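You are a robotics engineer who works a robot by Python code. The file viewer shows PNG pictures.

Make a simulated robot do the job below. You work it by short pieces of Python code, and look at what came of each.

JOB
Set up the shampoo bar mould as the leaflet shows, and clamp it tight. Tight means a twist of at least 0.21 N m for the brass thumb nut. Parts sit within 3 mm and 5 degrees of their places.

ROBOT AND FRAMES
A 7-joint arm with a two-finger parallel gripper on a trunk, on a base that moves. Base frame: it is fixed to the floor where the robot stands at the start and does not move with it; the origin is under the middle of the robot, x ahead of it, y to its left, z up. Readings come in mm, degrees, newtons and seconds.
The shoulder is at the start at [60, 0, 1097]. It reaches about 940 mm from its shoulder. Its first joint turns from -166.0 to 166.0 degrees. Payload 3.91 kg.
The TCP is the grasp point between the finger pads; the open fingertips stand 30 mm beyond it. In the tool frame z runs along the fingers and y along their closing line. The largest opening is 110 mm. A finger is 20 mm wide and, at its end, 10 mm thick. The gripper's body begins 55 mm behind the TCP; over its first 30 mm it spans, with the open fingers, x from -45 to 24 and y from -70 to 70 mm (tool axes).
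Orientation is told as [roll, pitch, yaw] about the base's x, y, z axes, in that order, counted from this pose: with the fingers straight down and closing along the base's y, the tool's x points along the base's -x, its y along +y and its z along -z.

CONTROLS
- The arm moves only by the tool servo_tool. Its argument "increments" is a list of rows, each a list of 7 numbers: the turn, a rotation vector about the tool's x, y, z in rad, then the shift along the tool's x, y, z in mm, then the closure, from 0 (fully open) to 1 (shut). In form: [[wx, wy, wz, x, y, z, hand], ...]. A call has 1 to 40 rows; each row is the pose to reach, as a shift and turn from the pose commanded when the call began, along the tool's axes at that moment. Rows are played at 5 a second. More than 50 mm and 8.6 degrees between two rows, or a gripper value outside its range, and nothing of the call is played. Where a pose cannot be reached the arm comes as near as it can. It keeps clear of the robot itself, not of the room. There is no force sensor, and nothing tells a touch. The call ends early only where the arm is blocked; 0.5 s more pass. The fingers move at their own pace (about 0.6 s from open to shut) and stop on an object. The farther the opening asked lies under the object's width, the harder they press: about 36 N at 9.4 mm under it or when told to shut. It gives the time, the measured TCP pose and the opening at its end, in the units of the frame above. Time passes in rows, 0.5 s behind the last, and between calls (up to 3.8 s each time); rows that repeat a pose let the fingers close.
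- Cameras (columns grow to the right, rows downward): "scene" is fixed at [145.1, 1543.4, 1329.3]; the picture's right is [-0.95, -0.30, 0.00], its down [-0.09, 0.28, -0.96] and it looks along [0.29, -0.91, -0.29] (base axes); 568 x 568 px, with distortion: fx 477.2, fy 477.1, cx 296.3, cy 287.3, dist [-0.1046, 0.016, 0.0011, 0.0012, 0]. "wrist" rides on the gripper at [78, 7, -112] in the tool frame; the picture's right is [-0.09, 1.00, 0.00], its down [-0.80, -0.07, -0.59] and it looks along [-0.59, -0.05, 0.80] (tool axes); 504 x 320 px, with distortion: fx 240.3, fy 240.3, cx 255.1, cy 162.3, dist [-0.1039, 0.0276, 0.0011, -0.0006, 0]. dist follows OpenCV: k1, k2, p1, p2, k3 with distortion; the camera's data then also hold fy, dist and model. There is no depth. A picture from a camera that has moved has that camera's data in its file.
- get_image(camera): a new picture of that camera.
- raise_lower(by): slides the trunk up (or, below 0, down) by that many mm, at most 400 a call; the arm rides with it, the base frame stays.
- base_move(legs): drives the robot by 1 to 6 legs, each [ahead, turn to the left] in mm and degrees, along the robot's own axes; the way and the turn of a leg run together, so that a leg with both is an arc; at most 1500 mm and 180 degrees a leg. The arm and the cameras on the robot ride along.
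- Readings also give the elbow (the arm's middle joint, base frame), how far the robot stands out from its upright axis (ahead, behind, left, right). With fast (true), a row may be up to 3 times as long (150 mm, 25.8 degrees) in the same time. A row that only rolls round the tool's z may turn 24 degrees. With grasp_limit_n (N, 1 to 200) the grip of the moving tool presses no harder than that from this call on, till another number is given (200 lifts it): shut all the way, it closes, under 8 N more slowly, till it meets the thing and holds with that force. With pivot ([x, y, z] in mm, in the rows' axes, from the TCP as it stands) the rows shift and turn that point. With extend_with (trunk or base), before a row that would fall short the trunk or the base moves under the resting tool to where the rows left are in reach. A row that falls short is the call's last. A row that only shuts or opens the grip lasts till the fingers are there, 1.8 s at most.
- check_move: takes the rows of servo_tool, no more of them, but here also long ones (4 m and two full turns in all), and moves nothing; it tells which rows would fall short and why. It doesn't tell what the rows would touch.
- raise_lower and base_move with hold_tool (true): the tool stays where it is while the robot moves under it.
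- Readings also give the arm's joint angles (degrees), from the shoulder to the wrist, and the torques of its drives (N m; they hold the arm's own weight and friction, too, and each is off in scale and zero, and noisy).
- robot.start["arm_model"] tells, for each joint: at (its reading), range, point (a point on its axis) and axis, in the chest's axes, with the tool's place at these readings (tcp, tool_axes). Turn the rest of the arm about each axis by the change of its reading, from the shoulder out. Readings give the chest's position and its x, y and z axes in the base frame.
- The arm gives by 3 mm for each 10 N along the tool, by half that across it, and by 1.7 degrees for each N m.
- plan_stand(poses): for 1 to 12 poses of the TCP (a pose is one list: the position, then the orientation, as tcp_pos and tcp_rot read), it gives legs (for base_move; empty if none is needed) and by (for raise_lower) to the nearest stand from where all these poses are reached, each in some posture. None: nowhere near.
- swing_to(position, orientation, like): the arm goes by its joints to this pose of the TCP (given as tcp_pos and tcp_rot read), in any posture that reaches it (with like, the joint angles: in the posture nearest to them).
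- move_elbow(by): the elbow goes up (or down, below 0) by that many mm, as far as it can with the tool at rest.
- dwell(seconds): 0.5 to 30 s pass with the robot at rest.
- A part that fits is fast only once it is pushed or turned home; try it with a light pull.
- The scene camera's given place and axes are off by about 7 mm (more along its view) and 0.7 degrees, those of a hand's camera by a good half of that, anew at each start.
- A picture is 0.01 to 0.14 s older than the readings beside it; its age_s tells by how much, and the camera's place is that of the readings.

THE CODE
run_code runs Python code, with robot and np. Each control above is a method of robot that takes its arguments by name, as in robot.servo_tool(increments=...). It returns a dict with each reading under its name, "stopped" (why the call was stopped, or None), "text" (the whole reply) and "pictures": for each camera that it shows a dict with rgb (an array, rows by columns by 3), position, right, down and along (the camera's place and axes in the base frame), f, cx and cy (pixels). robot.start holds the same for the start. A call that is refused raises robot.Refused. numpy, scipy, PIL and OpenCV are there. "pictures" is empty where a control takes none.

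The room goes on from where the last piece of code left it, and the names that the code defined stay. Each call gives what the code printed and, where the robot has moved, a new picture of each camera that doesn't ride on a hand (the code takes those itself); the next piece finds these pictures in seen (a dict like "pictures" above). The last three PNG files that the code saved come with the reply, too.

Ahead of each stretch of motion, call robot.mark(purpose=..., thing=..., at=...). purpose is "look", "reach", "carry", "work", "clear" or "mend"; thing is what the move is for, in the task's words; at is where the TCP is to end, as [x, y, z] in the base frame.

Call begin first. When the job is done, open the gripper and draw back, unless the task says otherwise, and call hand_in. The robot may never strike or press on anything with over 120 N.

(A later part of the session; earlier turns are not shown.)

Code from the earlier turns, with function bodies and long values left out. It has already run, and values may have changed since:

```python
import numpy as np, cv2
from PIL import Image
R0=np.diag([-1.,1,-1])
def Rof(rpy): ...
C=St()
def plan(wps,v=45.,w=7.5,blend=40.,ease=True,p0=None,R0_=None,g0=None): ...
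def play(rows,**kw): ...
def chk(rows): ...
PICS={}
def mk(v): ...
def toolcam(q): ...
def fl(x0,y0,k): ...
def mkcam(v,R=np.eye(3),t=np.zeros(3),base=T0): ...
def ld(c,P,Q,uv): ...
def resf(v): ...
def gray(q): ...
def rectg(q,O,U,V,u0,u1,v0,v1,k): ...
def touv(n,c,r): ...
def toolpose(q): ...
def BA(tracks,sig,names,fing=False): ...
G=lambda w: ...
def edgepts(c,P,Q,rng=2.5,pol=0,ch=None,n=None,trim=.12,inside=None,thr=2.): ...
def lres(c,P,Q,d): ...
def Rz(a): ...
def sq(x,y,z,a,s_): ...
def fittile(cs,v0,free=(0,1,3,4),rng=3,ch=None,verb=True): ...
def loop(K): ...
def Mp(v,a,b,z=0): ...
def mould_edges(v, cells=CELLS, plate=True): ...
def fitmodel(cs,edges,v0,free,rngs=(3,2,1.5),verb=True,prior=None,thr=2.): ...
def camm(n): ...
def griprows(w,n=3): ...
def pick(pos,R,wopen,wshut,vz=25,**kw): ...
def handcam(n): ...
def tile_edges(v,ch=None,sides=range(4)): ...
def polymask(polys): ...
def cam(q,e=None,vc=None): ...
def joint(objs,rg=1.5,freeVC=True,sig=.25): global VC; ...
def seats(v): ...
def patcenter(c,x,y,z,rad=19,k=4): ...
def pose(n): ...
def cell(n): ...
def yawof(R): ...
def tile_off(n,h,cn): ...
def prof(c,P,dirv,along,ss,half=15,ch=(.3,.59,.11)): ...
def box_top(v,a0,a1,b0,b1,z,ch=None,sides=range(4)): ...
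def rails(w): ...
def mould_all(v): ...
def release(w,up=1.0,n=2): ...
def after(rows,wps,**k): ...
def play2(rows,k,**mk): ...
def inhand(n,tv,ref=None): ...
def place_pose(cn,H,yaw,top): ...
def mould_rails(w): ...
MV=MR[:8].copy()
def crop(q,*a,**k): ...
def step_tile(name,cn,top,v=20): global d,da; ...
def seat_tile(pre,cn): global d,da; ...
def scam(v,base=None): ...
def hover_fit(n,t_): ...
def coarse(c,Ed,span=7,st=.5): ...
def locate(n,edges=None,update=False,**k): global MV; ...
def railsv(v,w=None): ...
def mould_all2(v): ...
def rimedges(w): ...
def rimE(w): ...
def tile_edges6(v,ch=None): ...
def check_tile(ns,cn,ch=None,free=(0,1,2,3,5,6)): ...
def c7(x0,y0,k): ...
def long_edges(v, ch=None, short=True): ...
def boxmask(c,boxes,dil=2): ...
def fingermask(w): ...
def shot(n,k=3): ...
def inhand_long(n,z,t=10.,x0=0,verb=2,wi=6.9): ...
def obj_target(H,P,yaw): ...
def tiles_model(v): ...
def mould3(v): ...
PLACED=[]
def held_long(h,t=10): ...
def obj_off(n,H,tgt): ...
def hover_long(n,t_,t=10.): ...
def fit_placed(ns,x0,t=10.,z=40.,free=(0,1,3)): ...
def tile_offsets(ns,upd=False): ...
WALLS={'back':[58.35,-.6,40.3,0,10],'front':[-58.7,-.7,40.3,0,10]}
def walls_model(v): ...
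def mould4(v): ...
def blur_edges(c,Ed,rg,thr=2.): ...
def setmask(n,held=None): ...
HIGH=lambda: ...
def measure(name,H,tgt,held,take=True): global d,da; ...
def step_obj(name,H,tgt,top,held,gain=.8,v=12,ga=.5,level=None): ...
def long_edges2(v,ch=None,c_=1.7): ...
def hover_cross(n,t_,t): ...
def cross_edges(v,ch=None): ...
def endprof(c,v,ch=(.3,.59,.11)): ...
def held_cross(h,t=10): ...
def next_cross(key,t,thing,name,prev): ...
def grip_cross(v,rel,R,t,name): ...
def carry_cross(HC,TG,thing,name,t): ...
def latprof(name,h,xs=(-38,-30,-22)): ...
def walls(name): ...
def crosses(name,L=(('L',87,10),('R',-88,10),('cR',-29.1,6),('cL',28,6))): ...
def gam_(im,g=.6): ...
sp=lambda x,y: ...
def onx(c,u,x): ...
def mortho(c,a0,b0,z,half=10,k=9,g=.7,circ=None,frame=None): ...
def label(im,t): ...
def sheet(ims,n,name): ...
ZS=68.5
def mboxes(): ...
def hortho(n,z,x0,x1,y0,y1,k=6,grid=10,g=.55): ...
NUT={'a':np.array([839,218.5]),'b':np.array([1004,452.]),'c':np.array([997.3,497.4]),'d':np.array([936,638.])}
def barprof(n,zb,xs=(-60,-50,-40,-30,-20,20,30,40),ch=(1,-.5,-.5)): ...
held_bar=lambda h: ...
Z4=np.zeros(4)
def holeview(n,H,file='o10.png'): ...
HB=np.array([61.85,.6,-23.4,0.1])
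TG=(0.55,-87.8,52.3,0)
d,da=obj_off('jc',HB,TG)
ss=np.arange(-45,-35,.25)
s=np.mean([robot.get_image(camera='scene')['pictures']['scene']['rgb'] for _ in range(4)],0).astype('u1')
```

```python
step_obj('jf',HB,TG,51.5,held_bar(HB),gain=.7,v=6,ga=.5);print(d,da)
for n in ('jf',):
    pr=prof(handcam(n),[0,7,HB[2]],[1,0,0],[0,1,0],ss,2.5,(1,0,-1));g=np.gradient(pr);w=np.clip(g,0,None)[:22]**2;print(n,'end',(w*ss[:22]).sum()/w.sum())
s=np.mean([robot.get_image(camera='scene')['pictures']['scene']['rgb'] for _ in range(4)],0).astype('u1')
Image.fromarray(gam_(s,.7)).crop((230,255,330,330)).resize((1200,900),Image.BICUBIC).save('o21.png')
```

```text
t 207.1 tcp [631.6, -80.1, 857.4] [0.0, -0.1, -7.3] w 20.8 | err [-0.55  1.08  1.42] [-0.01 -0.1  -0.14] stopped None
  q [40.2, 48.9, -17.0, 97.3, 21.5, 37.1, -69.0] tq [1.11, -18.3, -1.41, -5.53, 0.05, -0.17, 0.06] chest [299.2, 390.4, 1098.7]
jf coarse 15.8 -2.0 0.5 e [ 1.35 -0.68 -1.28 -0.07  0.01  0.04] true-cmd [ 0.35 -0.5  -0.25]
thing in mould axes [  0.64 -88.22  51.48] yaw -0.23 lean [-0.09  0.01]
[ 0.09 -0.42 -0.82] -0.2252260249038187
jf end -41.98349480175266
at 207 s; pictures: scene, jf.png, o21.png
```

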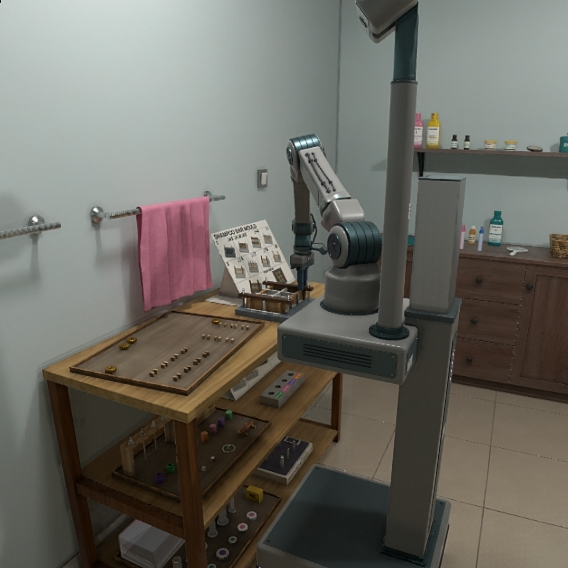

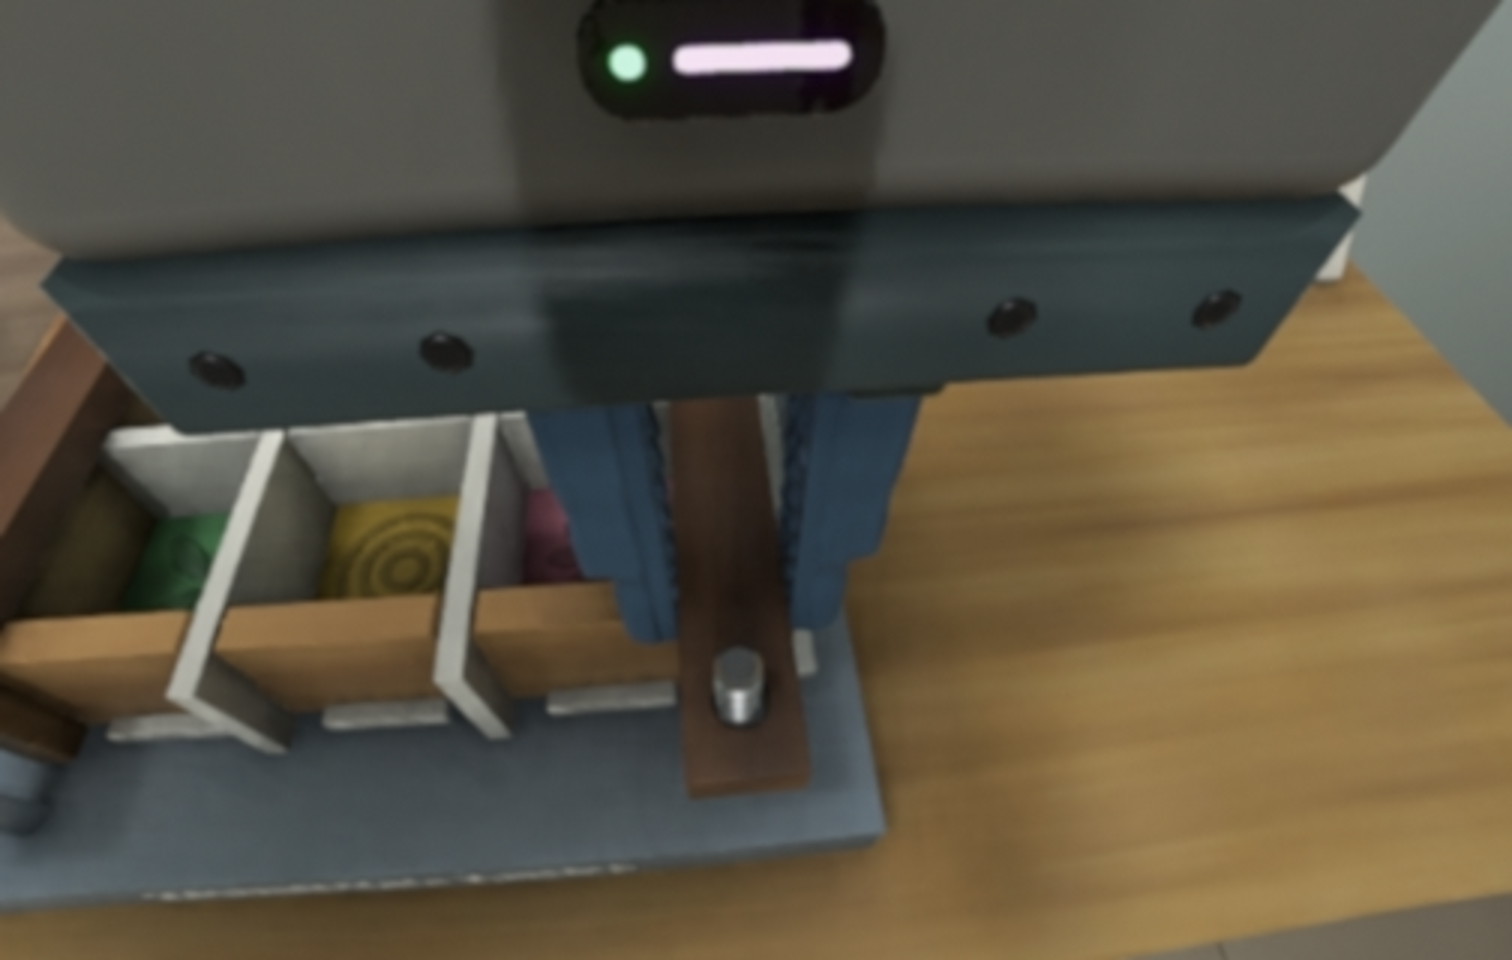

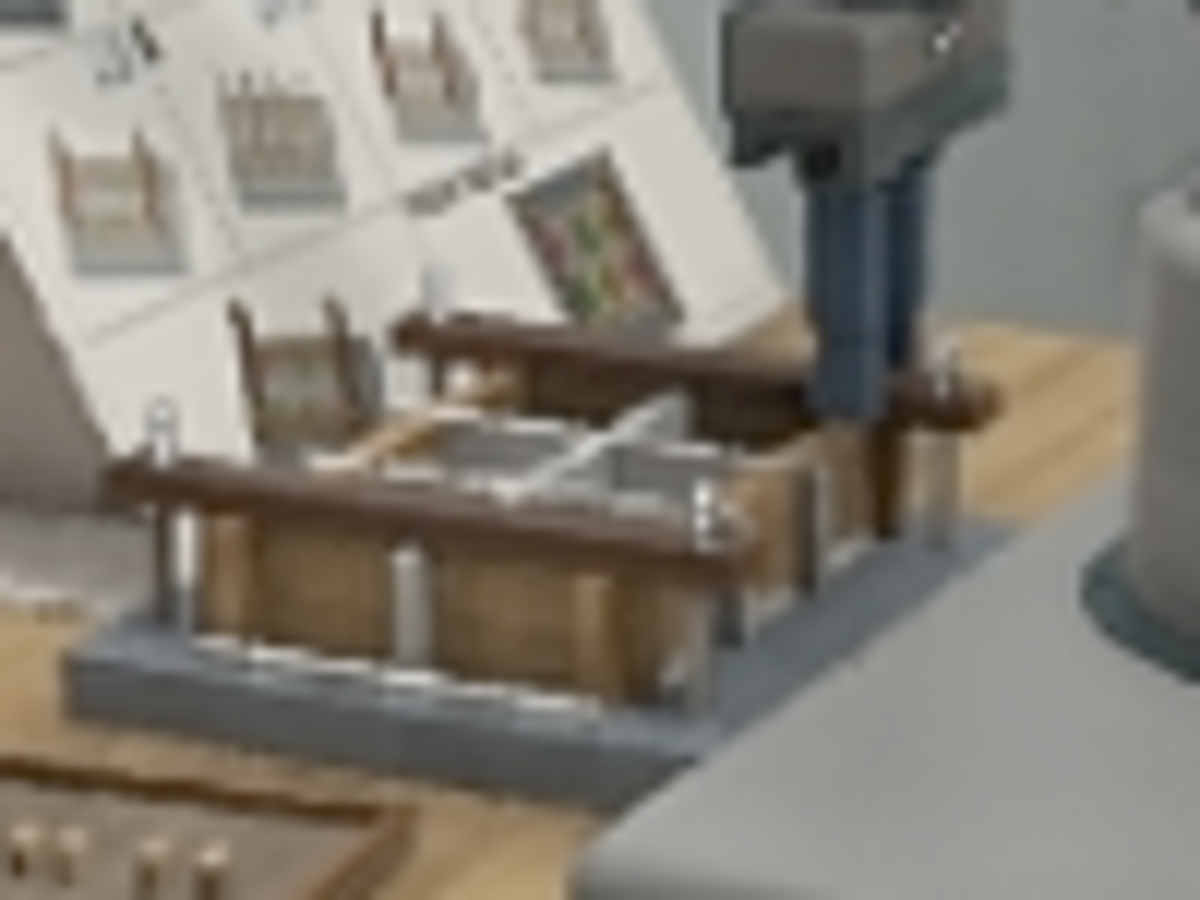

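```python
PLACED.append(((0.5,-88,46.3),(102,11,6)));WALLS.pop('R')
for n in ('L1','L2','L3'):
    q=PICS[n];Image.fromarray(q['rgb']).resize((1512,960),Image.BICUBIC).rotate(180).save('v'+n+'.png')
```

```text
at 207 s; pictures: vL1.png, vL2.png, vL3.png
```

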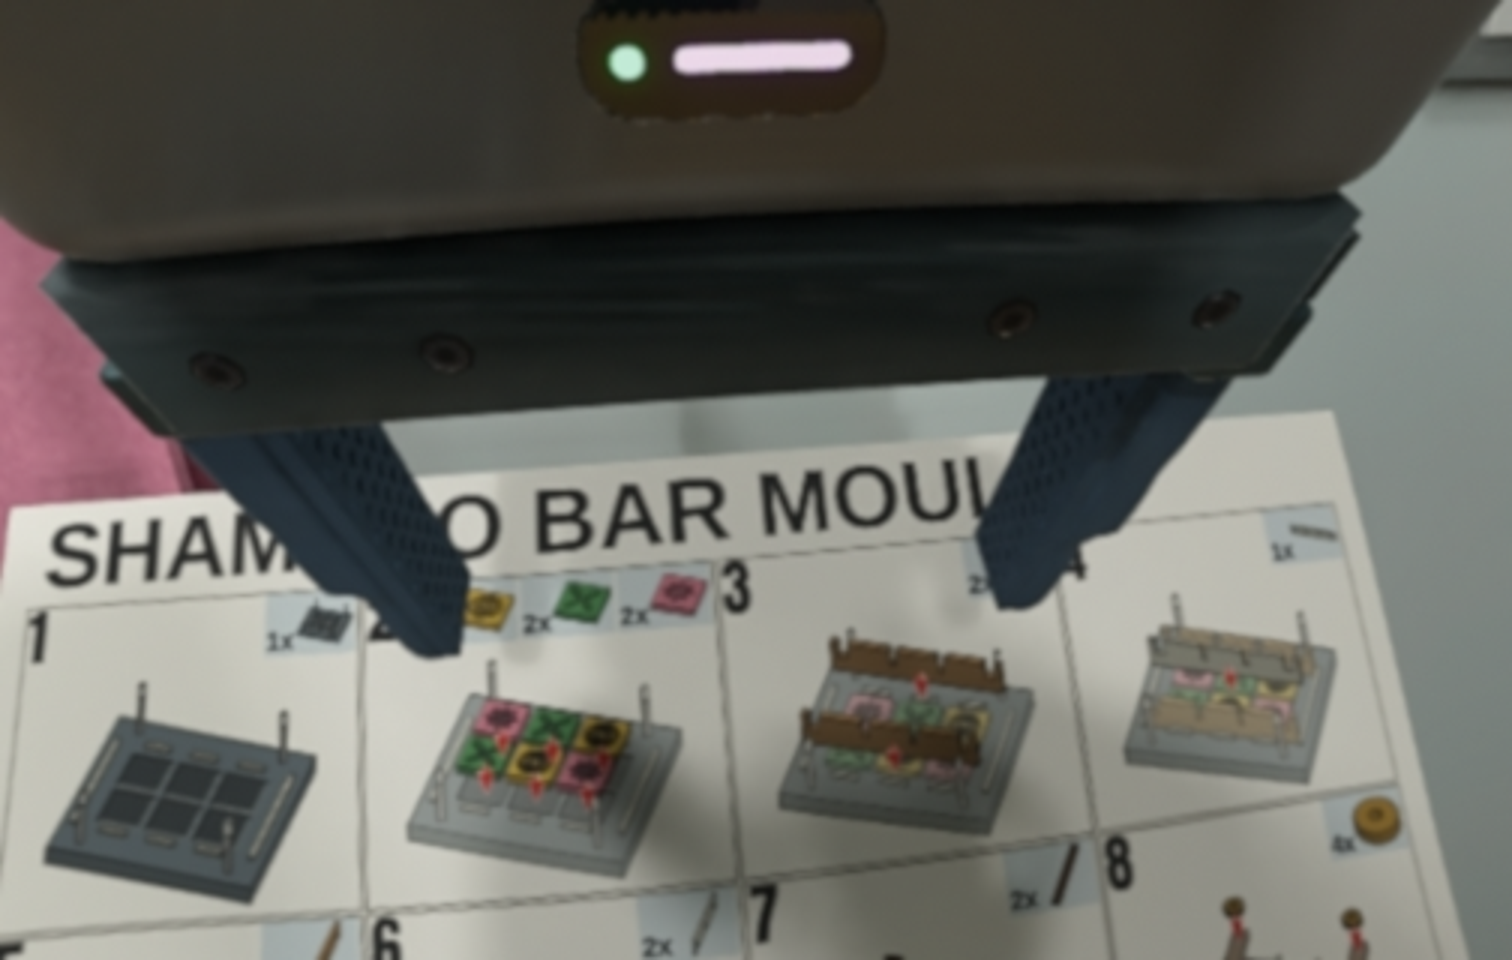

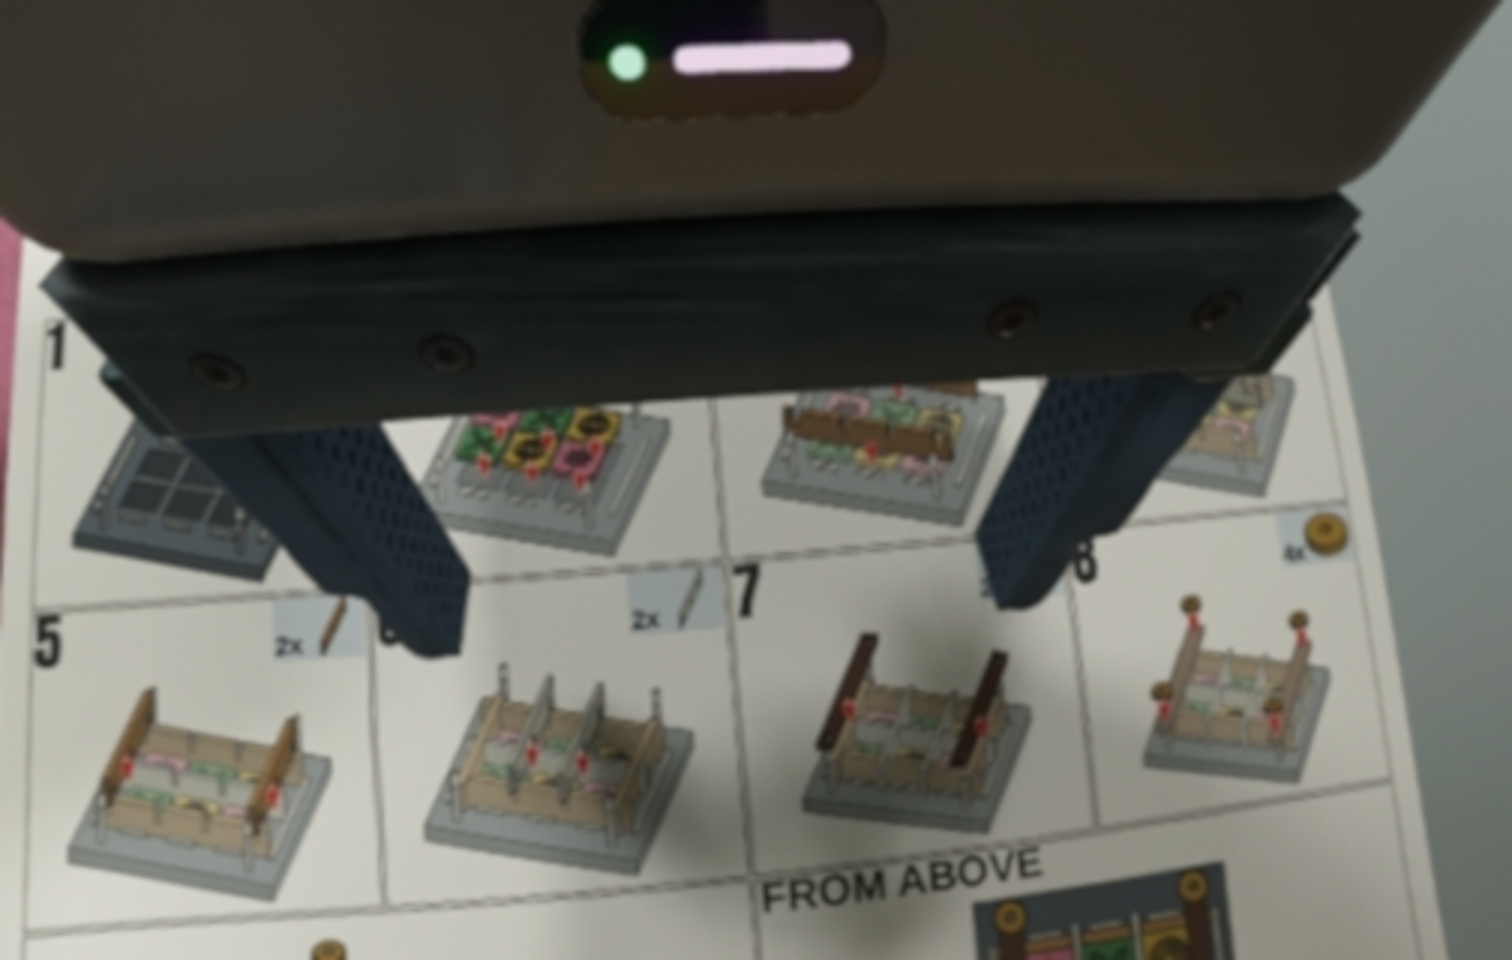

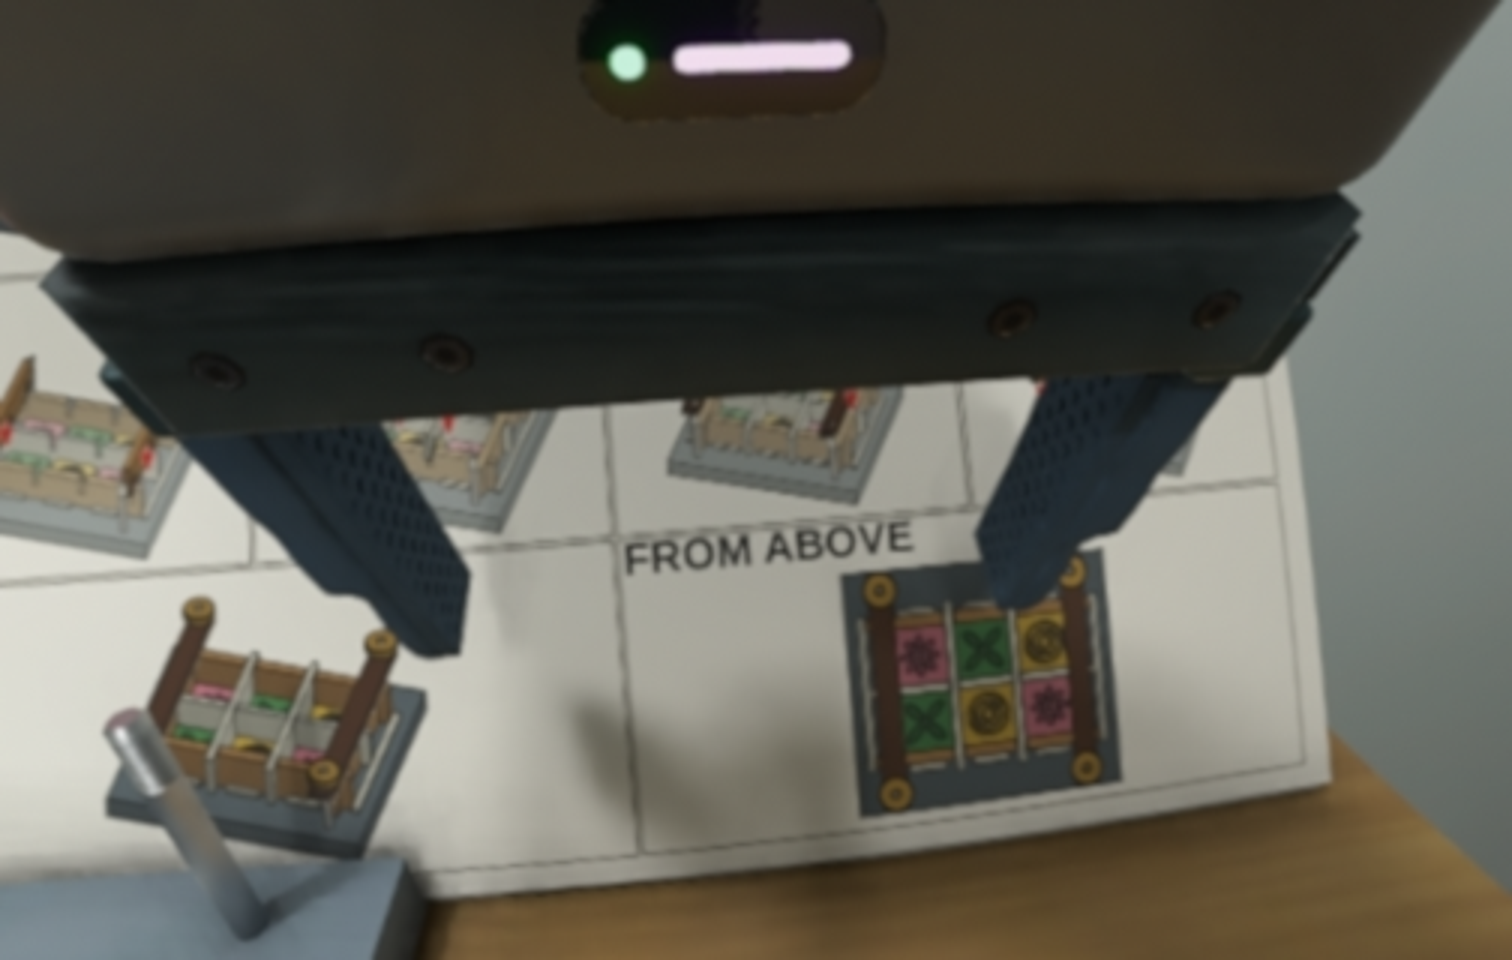

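```python
robot.mark(purpose='clear',thing='clamp bar',at=(C.p+[0,0,43]).tolist())
p1=C.p+[0,0,.5]
rows=[(p1,C.R,C.g)]+[(p1,C.R,G(34))]*2
g_=NUT['a'];Rp=Rof([0,0,0])
rows=after(rows,[(p1+[0,0,18],None,None,25),(p1+[6,8,46],None,None),([820,185,900],Rp,G(44)),([g_[0],g_[1],860],Rp,None),([g_[0],g_[1],820],Rp,None,25)])
robot.mark(purpose='reach',thing='brass thumb nut',at=[g_[0],g_[1],801])
play(rows);shot('ka')
R,t=pose('ka');print(t,C.p,yawof(R))
r_=robot.get_image(camera='wrist');print([k for k in r_]);print(r_['text'][:600])
Image.fromarray(hortho('ka',777-t[2],-40,40,-40,40,12)).save('o22.png')
```

```text
t 211.2 tcp [839.5, 218.3, 818.4] [-0.2, 0.1, 0.2] w 43.9 | err [ 0.5 -0.2 -1.6] [-0.2  0.1  0.2] stopped None
  q [1.2, 50.3, -13.9, 103.1, 21.9, 29.2, -36.8] tq [0.89, -20.19, -1.7, -4.67, 0.02, -0.04, -0.08] chest [299.4, 390.2, 1098.7]
[838.94 217.47 818.1 ] [839.  218.5 820. ] 0.13588307060232022
['stopped', 'text', 'taken', 'pictures']
taken
at 211 s; pictures: scene, ka.png, o22.png
```

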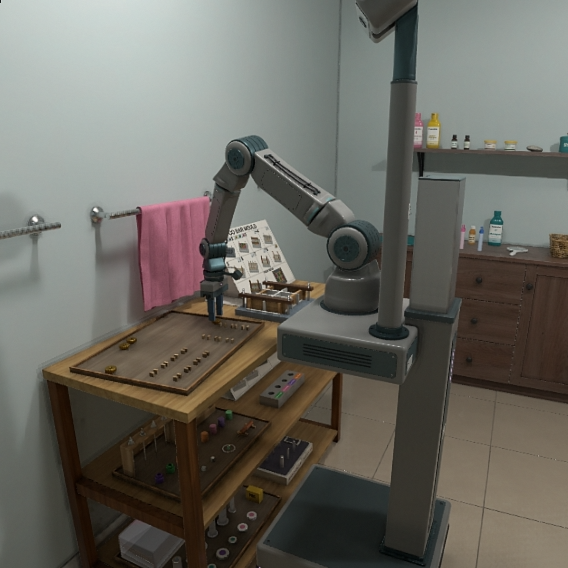

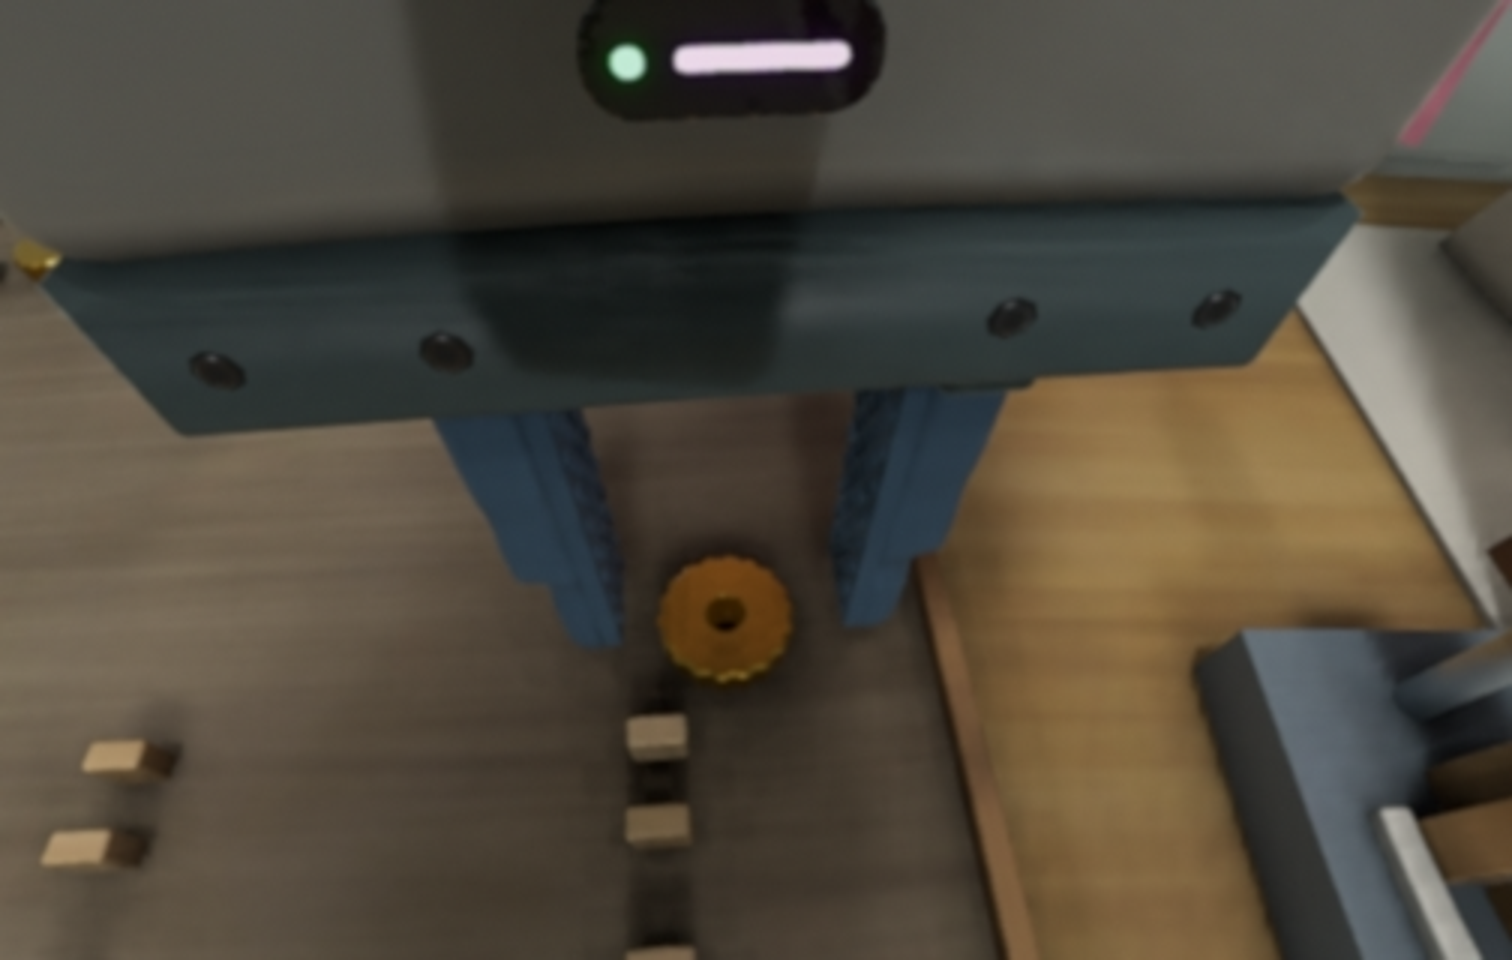

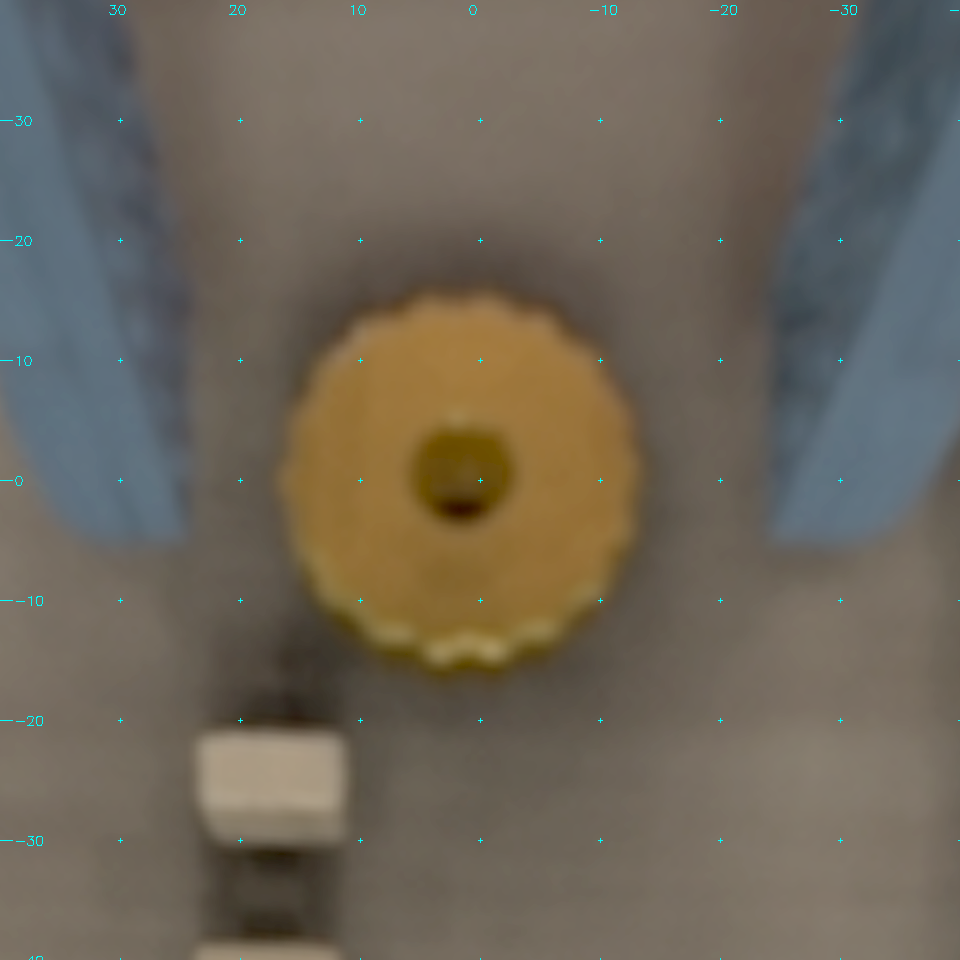

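```python
ZN=778.3
pick(C.p+R@R0@np.array([.2,.9,-17.8]),C.R,42,0,vz=15);shot('kb')
R,t=pose('kb');print(t)
def nutview(n,z,x=0,y=.3,file='o23.png',k=24):
    im=mortho(handcam(n),x,y,z,20,k,.6,(4.2,15),Z4)
    Image.fromarray(im).save(file)
nutview('kb',ZN-t[2])
```

```text
t 212.9 tcp [839.4, 219.2, 801.5] [-0.1, 0.1, 0.1] w 28.2 | err [ 0.23 -0.15 -0.7 ] [-0.1  0.1  0.1] stopped None
  q [1.7, 52.3, -13.0, 102.6, 22.3, 27.5, -37.0] tq [-0.02, -20.94, -1.61, -5.15, -0.13, 0.02, -0.14] chest [299.4, 390.2, 1098.7]
[839.28 218.99 801.63]
at 213 s; pictures: scene, kb.png, o23.png
```

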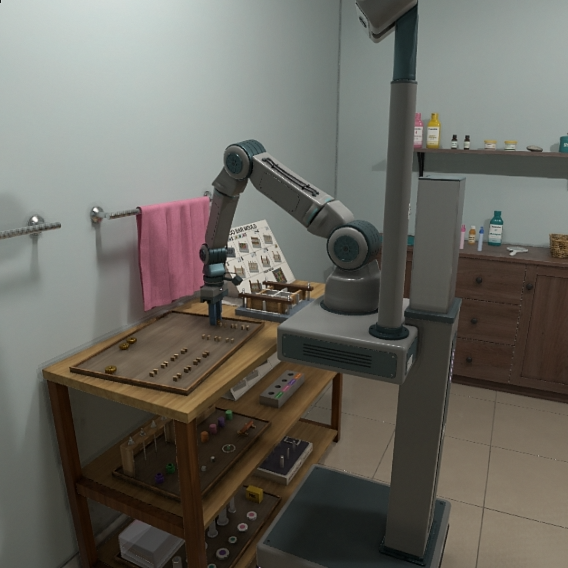

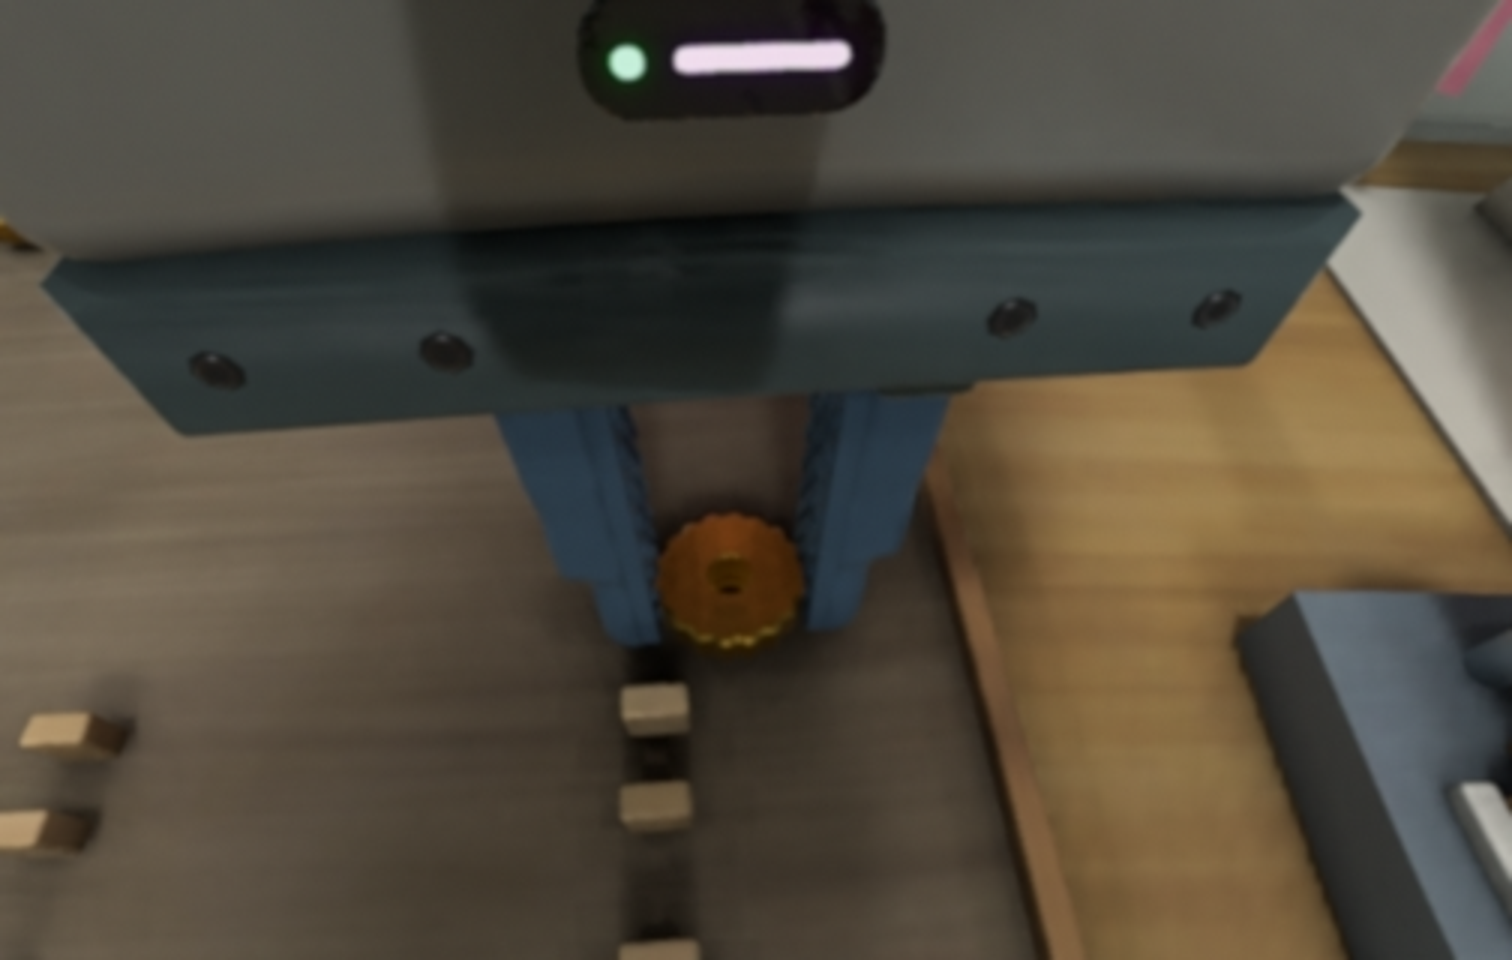

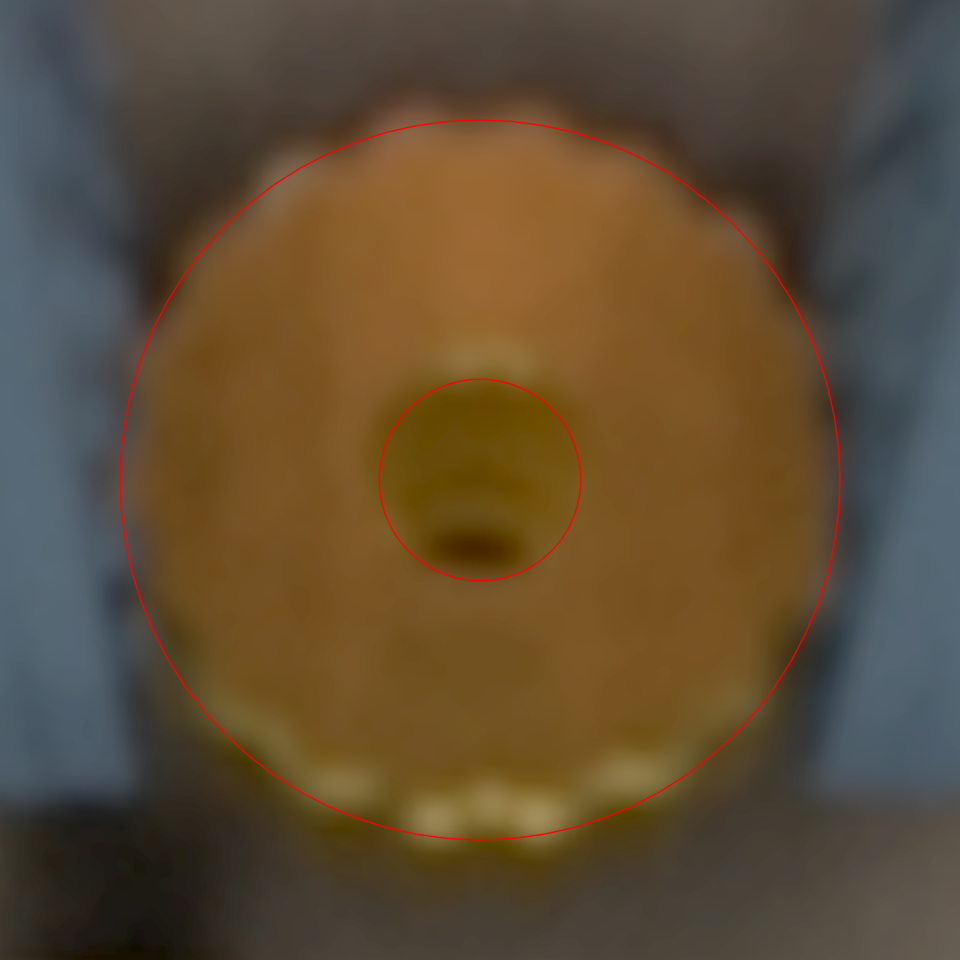

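```python
STUD={'BL':(88.2,87.35),'BR':(88.2,-87.9),'FL':(-87.1,87.35),'FR':(-87.15,-87.9)}
HN=np.array([.6,.4,-23.3,0.]);held_nut=lambda h:[(h[:3]-[0,0,6],np.eye(3),(15,15,6))]
a_,b_=STUD['FL'];TG=(a_,b_,64.3,0)
p_,R=obj_target(HN,Mp(MV,a_,b_,ZS+12+8),92);print(p_)
robot.mark(purpose='carry',thing='brass thumb nut',at=(p_-[0,0,9]).tolist())
rows=plan([(C.p+[0,0,22],None,None,22),(C.p+[-12,-4,70],Rof([0,0,10]),None),([p_[0]+55,p_[1]+35,912],Rof([0,0,75]),None),([p_[0],p_[1],908],R,None),(p_,R,None,15)])
chk(rows);play(rows);measure('kc',HN,TG,held_nut(HN));print(d)
```

```text
[628.29  95.38 892.75]
every row is in reach
t 216.5 tcp [628.5, 94.2, 894.1] [0.0, -0.1, 92.2] w 28.2 | err [ 0.21 -1.18  1.35] [0.1 0.  0.2] stopped None
  q [46.5, 30.4, 7.7, 126.9, -9.6, 23.4, -130.2] tq [0.21, -15.49, 0.68, -4.95, -0.14, 0.01, 0.01] chest [299.5, 390.0, 1098.8]
kc coarse 11.5 2.0 0.0 e [-0.92 -0.23 -0.67  0.01  0.06 -0.01] true-cmd [ 0.98 -1.56  0.6 ]
thing in mould axes [-85.97  85.97  89.1 ] yaw -81.03 lean [ 0.07 -0.11]
[ 1.13 -1.38 24.8 ]
at 216 s; pictures: scene, kc.png
```

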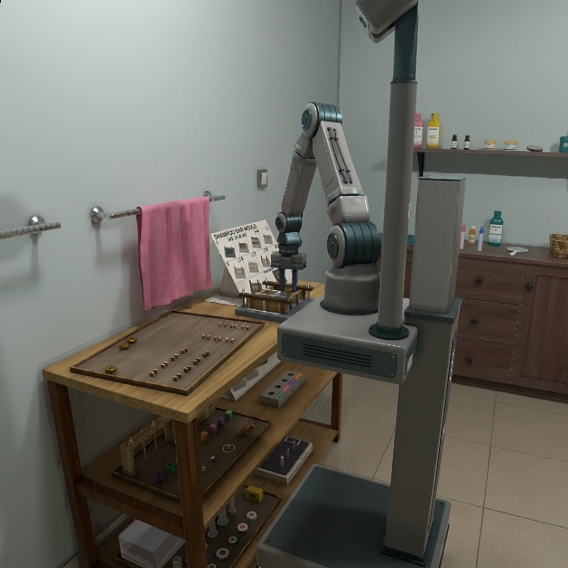

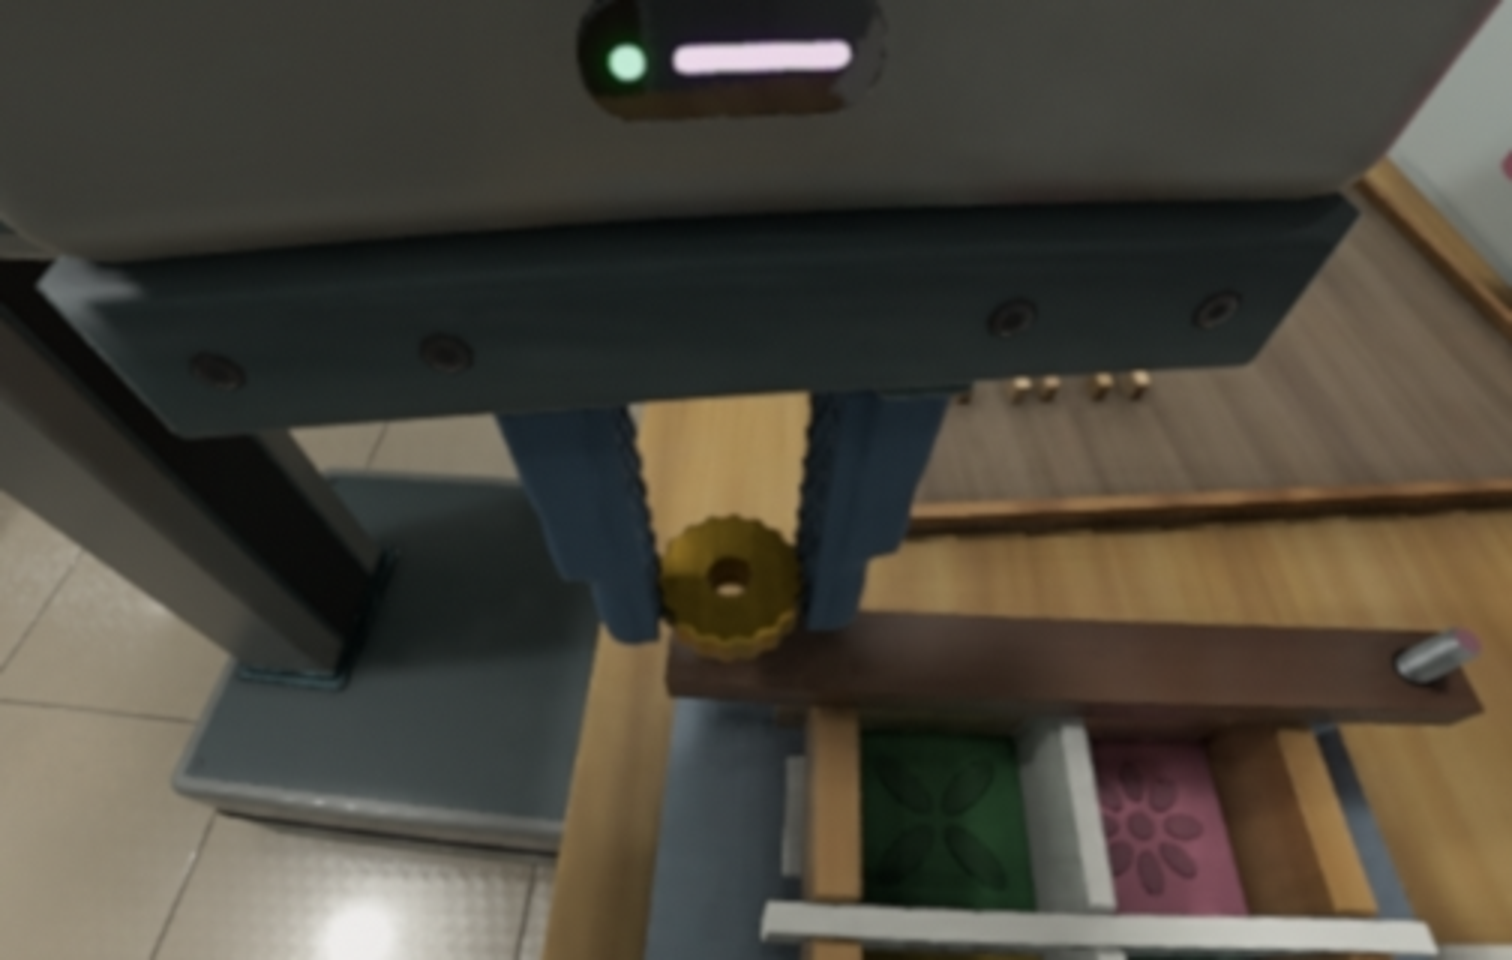

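```python
def bar_edges(v):
    E=box_top(v,-101.7,101.7,-11,11,0,None);return [(P,Q,0,i,c) for P,Q,_,i,c in E]
crop('kc',600,500,1512,960,5,'o24.png',[e[:2] for e in mould4(MV)+bar_edges([*Mp(MV,.5,87.4,52.3),MV[3]])],gam=.6,pts=[Mp(MV,*STUD['BL'],ZS),Mp(MV,*STUD['FL'],ZS)])
nutview('kc',HN[2],HN[0],HN[1],'o25.png',16)
```

```text
at 216 s; pictures: o24.png, o25.png
```

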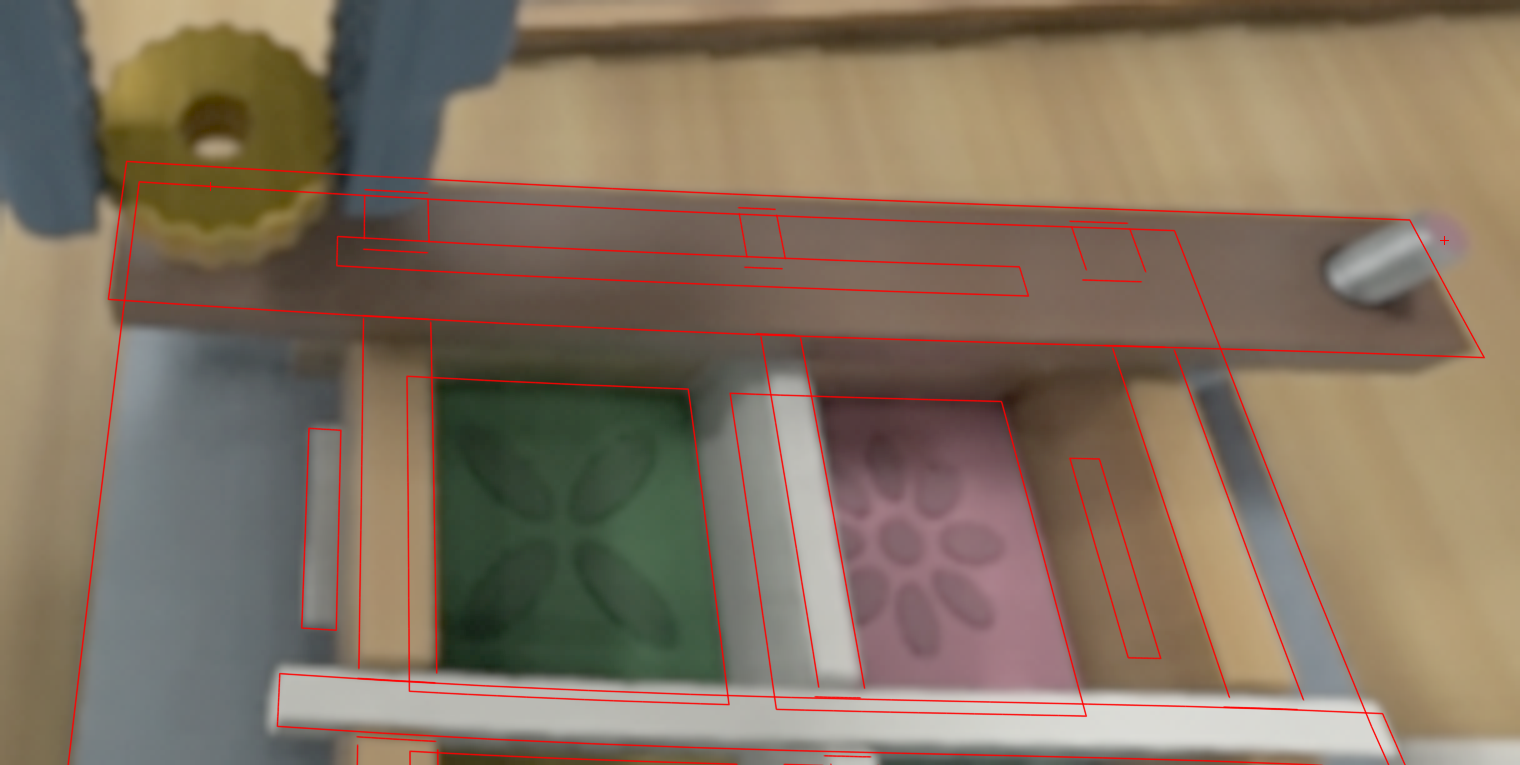

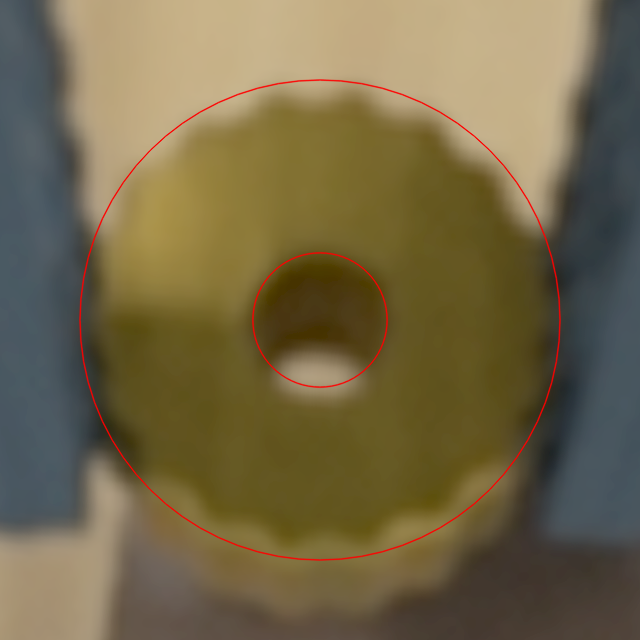

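```python
HN=np.array([.4,.4,-23.3,0.]);d,da=obj_off('kc',HN,TG)
step_obj('kd',HN,TG,82.5,held_nut(HN),gain=.8,v=6,ga=0);print(d)
nutview('kd',HN[2],HN[0],HN[1],'o26.png',16)
```

```text
thing in mould axes [-85.94  85.77  89.1 ] yaw -81.03 lean [ 0.07 -0.11]
t 217.4 tcp [627.6, 96.0, 886.9] [0.0, -0.1, 92.1] w 28.2 | err [ 0.07 -0.74  0.75] [0.1 0.  0.1] stopped None
  q [46.0, 31.2, 7.3, 127.2, -9.9, 22.2, -129.7] tq [0.24, -15.24, 0.18, -4.98, -0.11, -0.11, -0.06] chest [299.4, 390.2, 1098.7]
kd coarse 10.6 1.0 1.0 e [-0.06 -1.31 -0.68  0.01  0.06 -0.  ] true-cmd [ 1.19 -1.64  0.4 ]
thing in mould axes [-86.65  86.98  82.3 ] yaw -81.11 lean [ 0.08 -0.12]
[ 0.45 -0.37 18.  ]
at 217 s; pictures: scene, kd.png, o26.png
```

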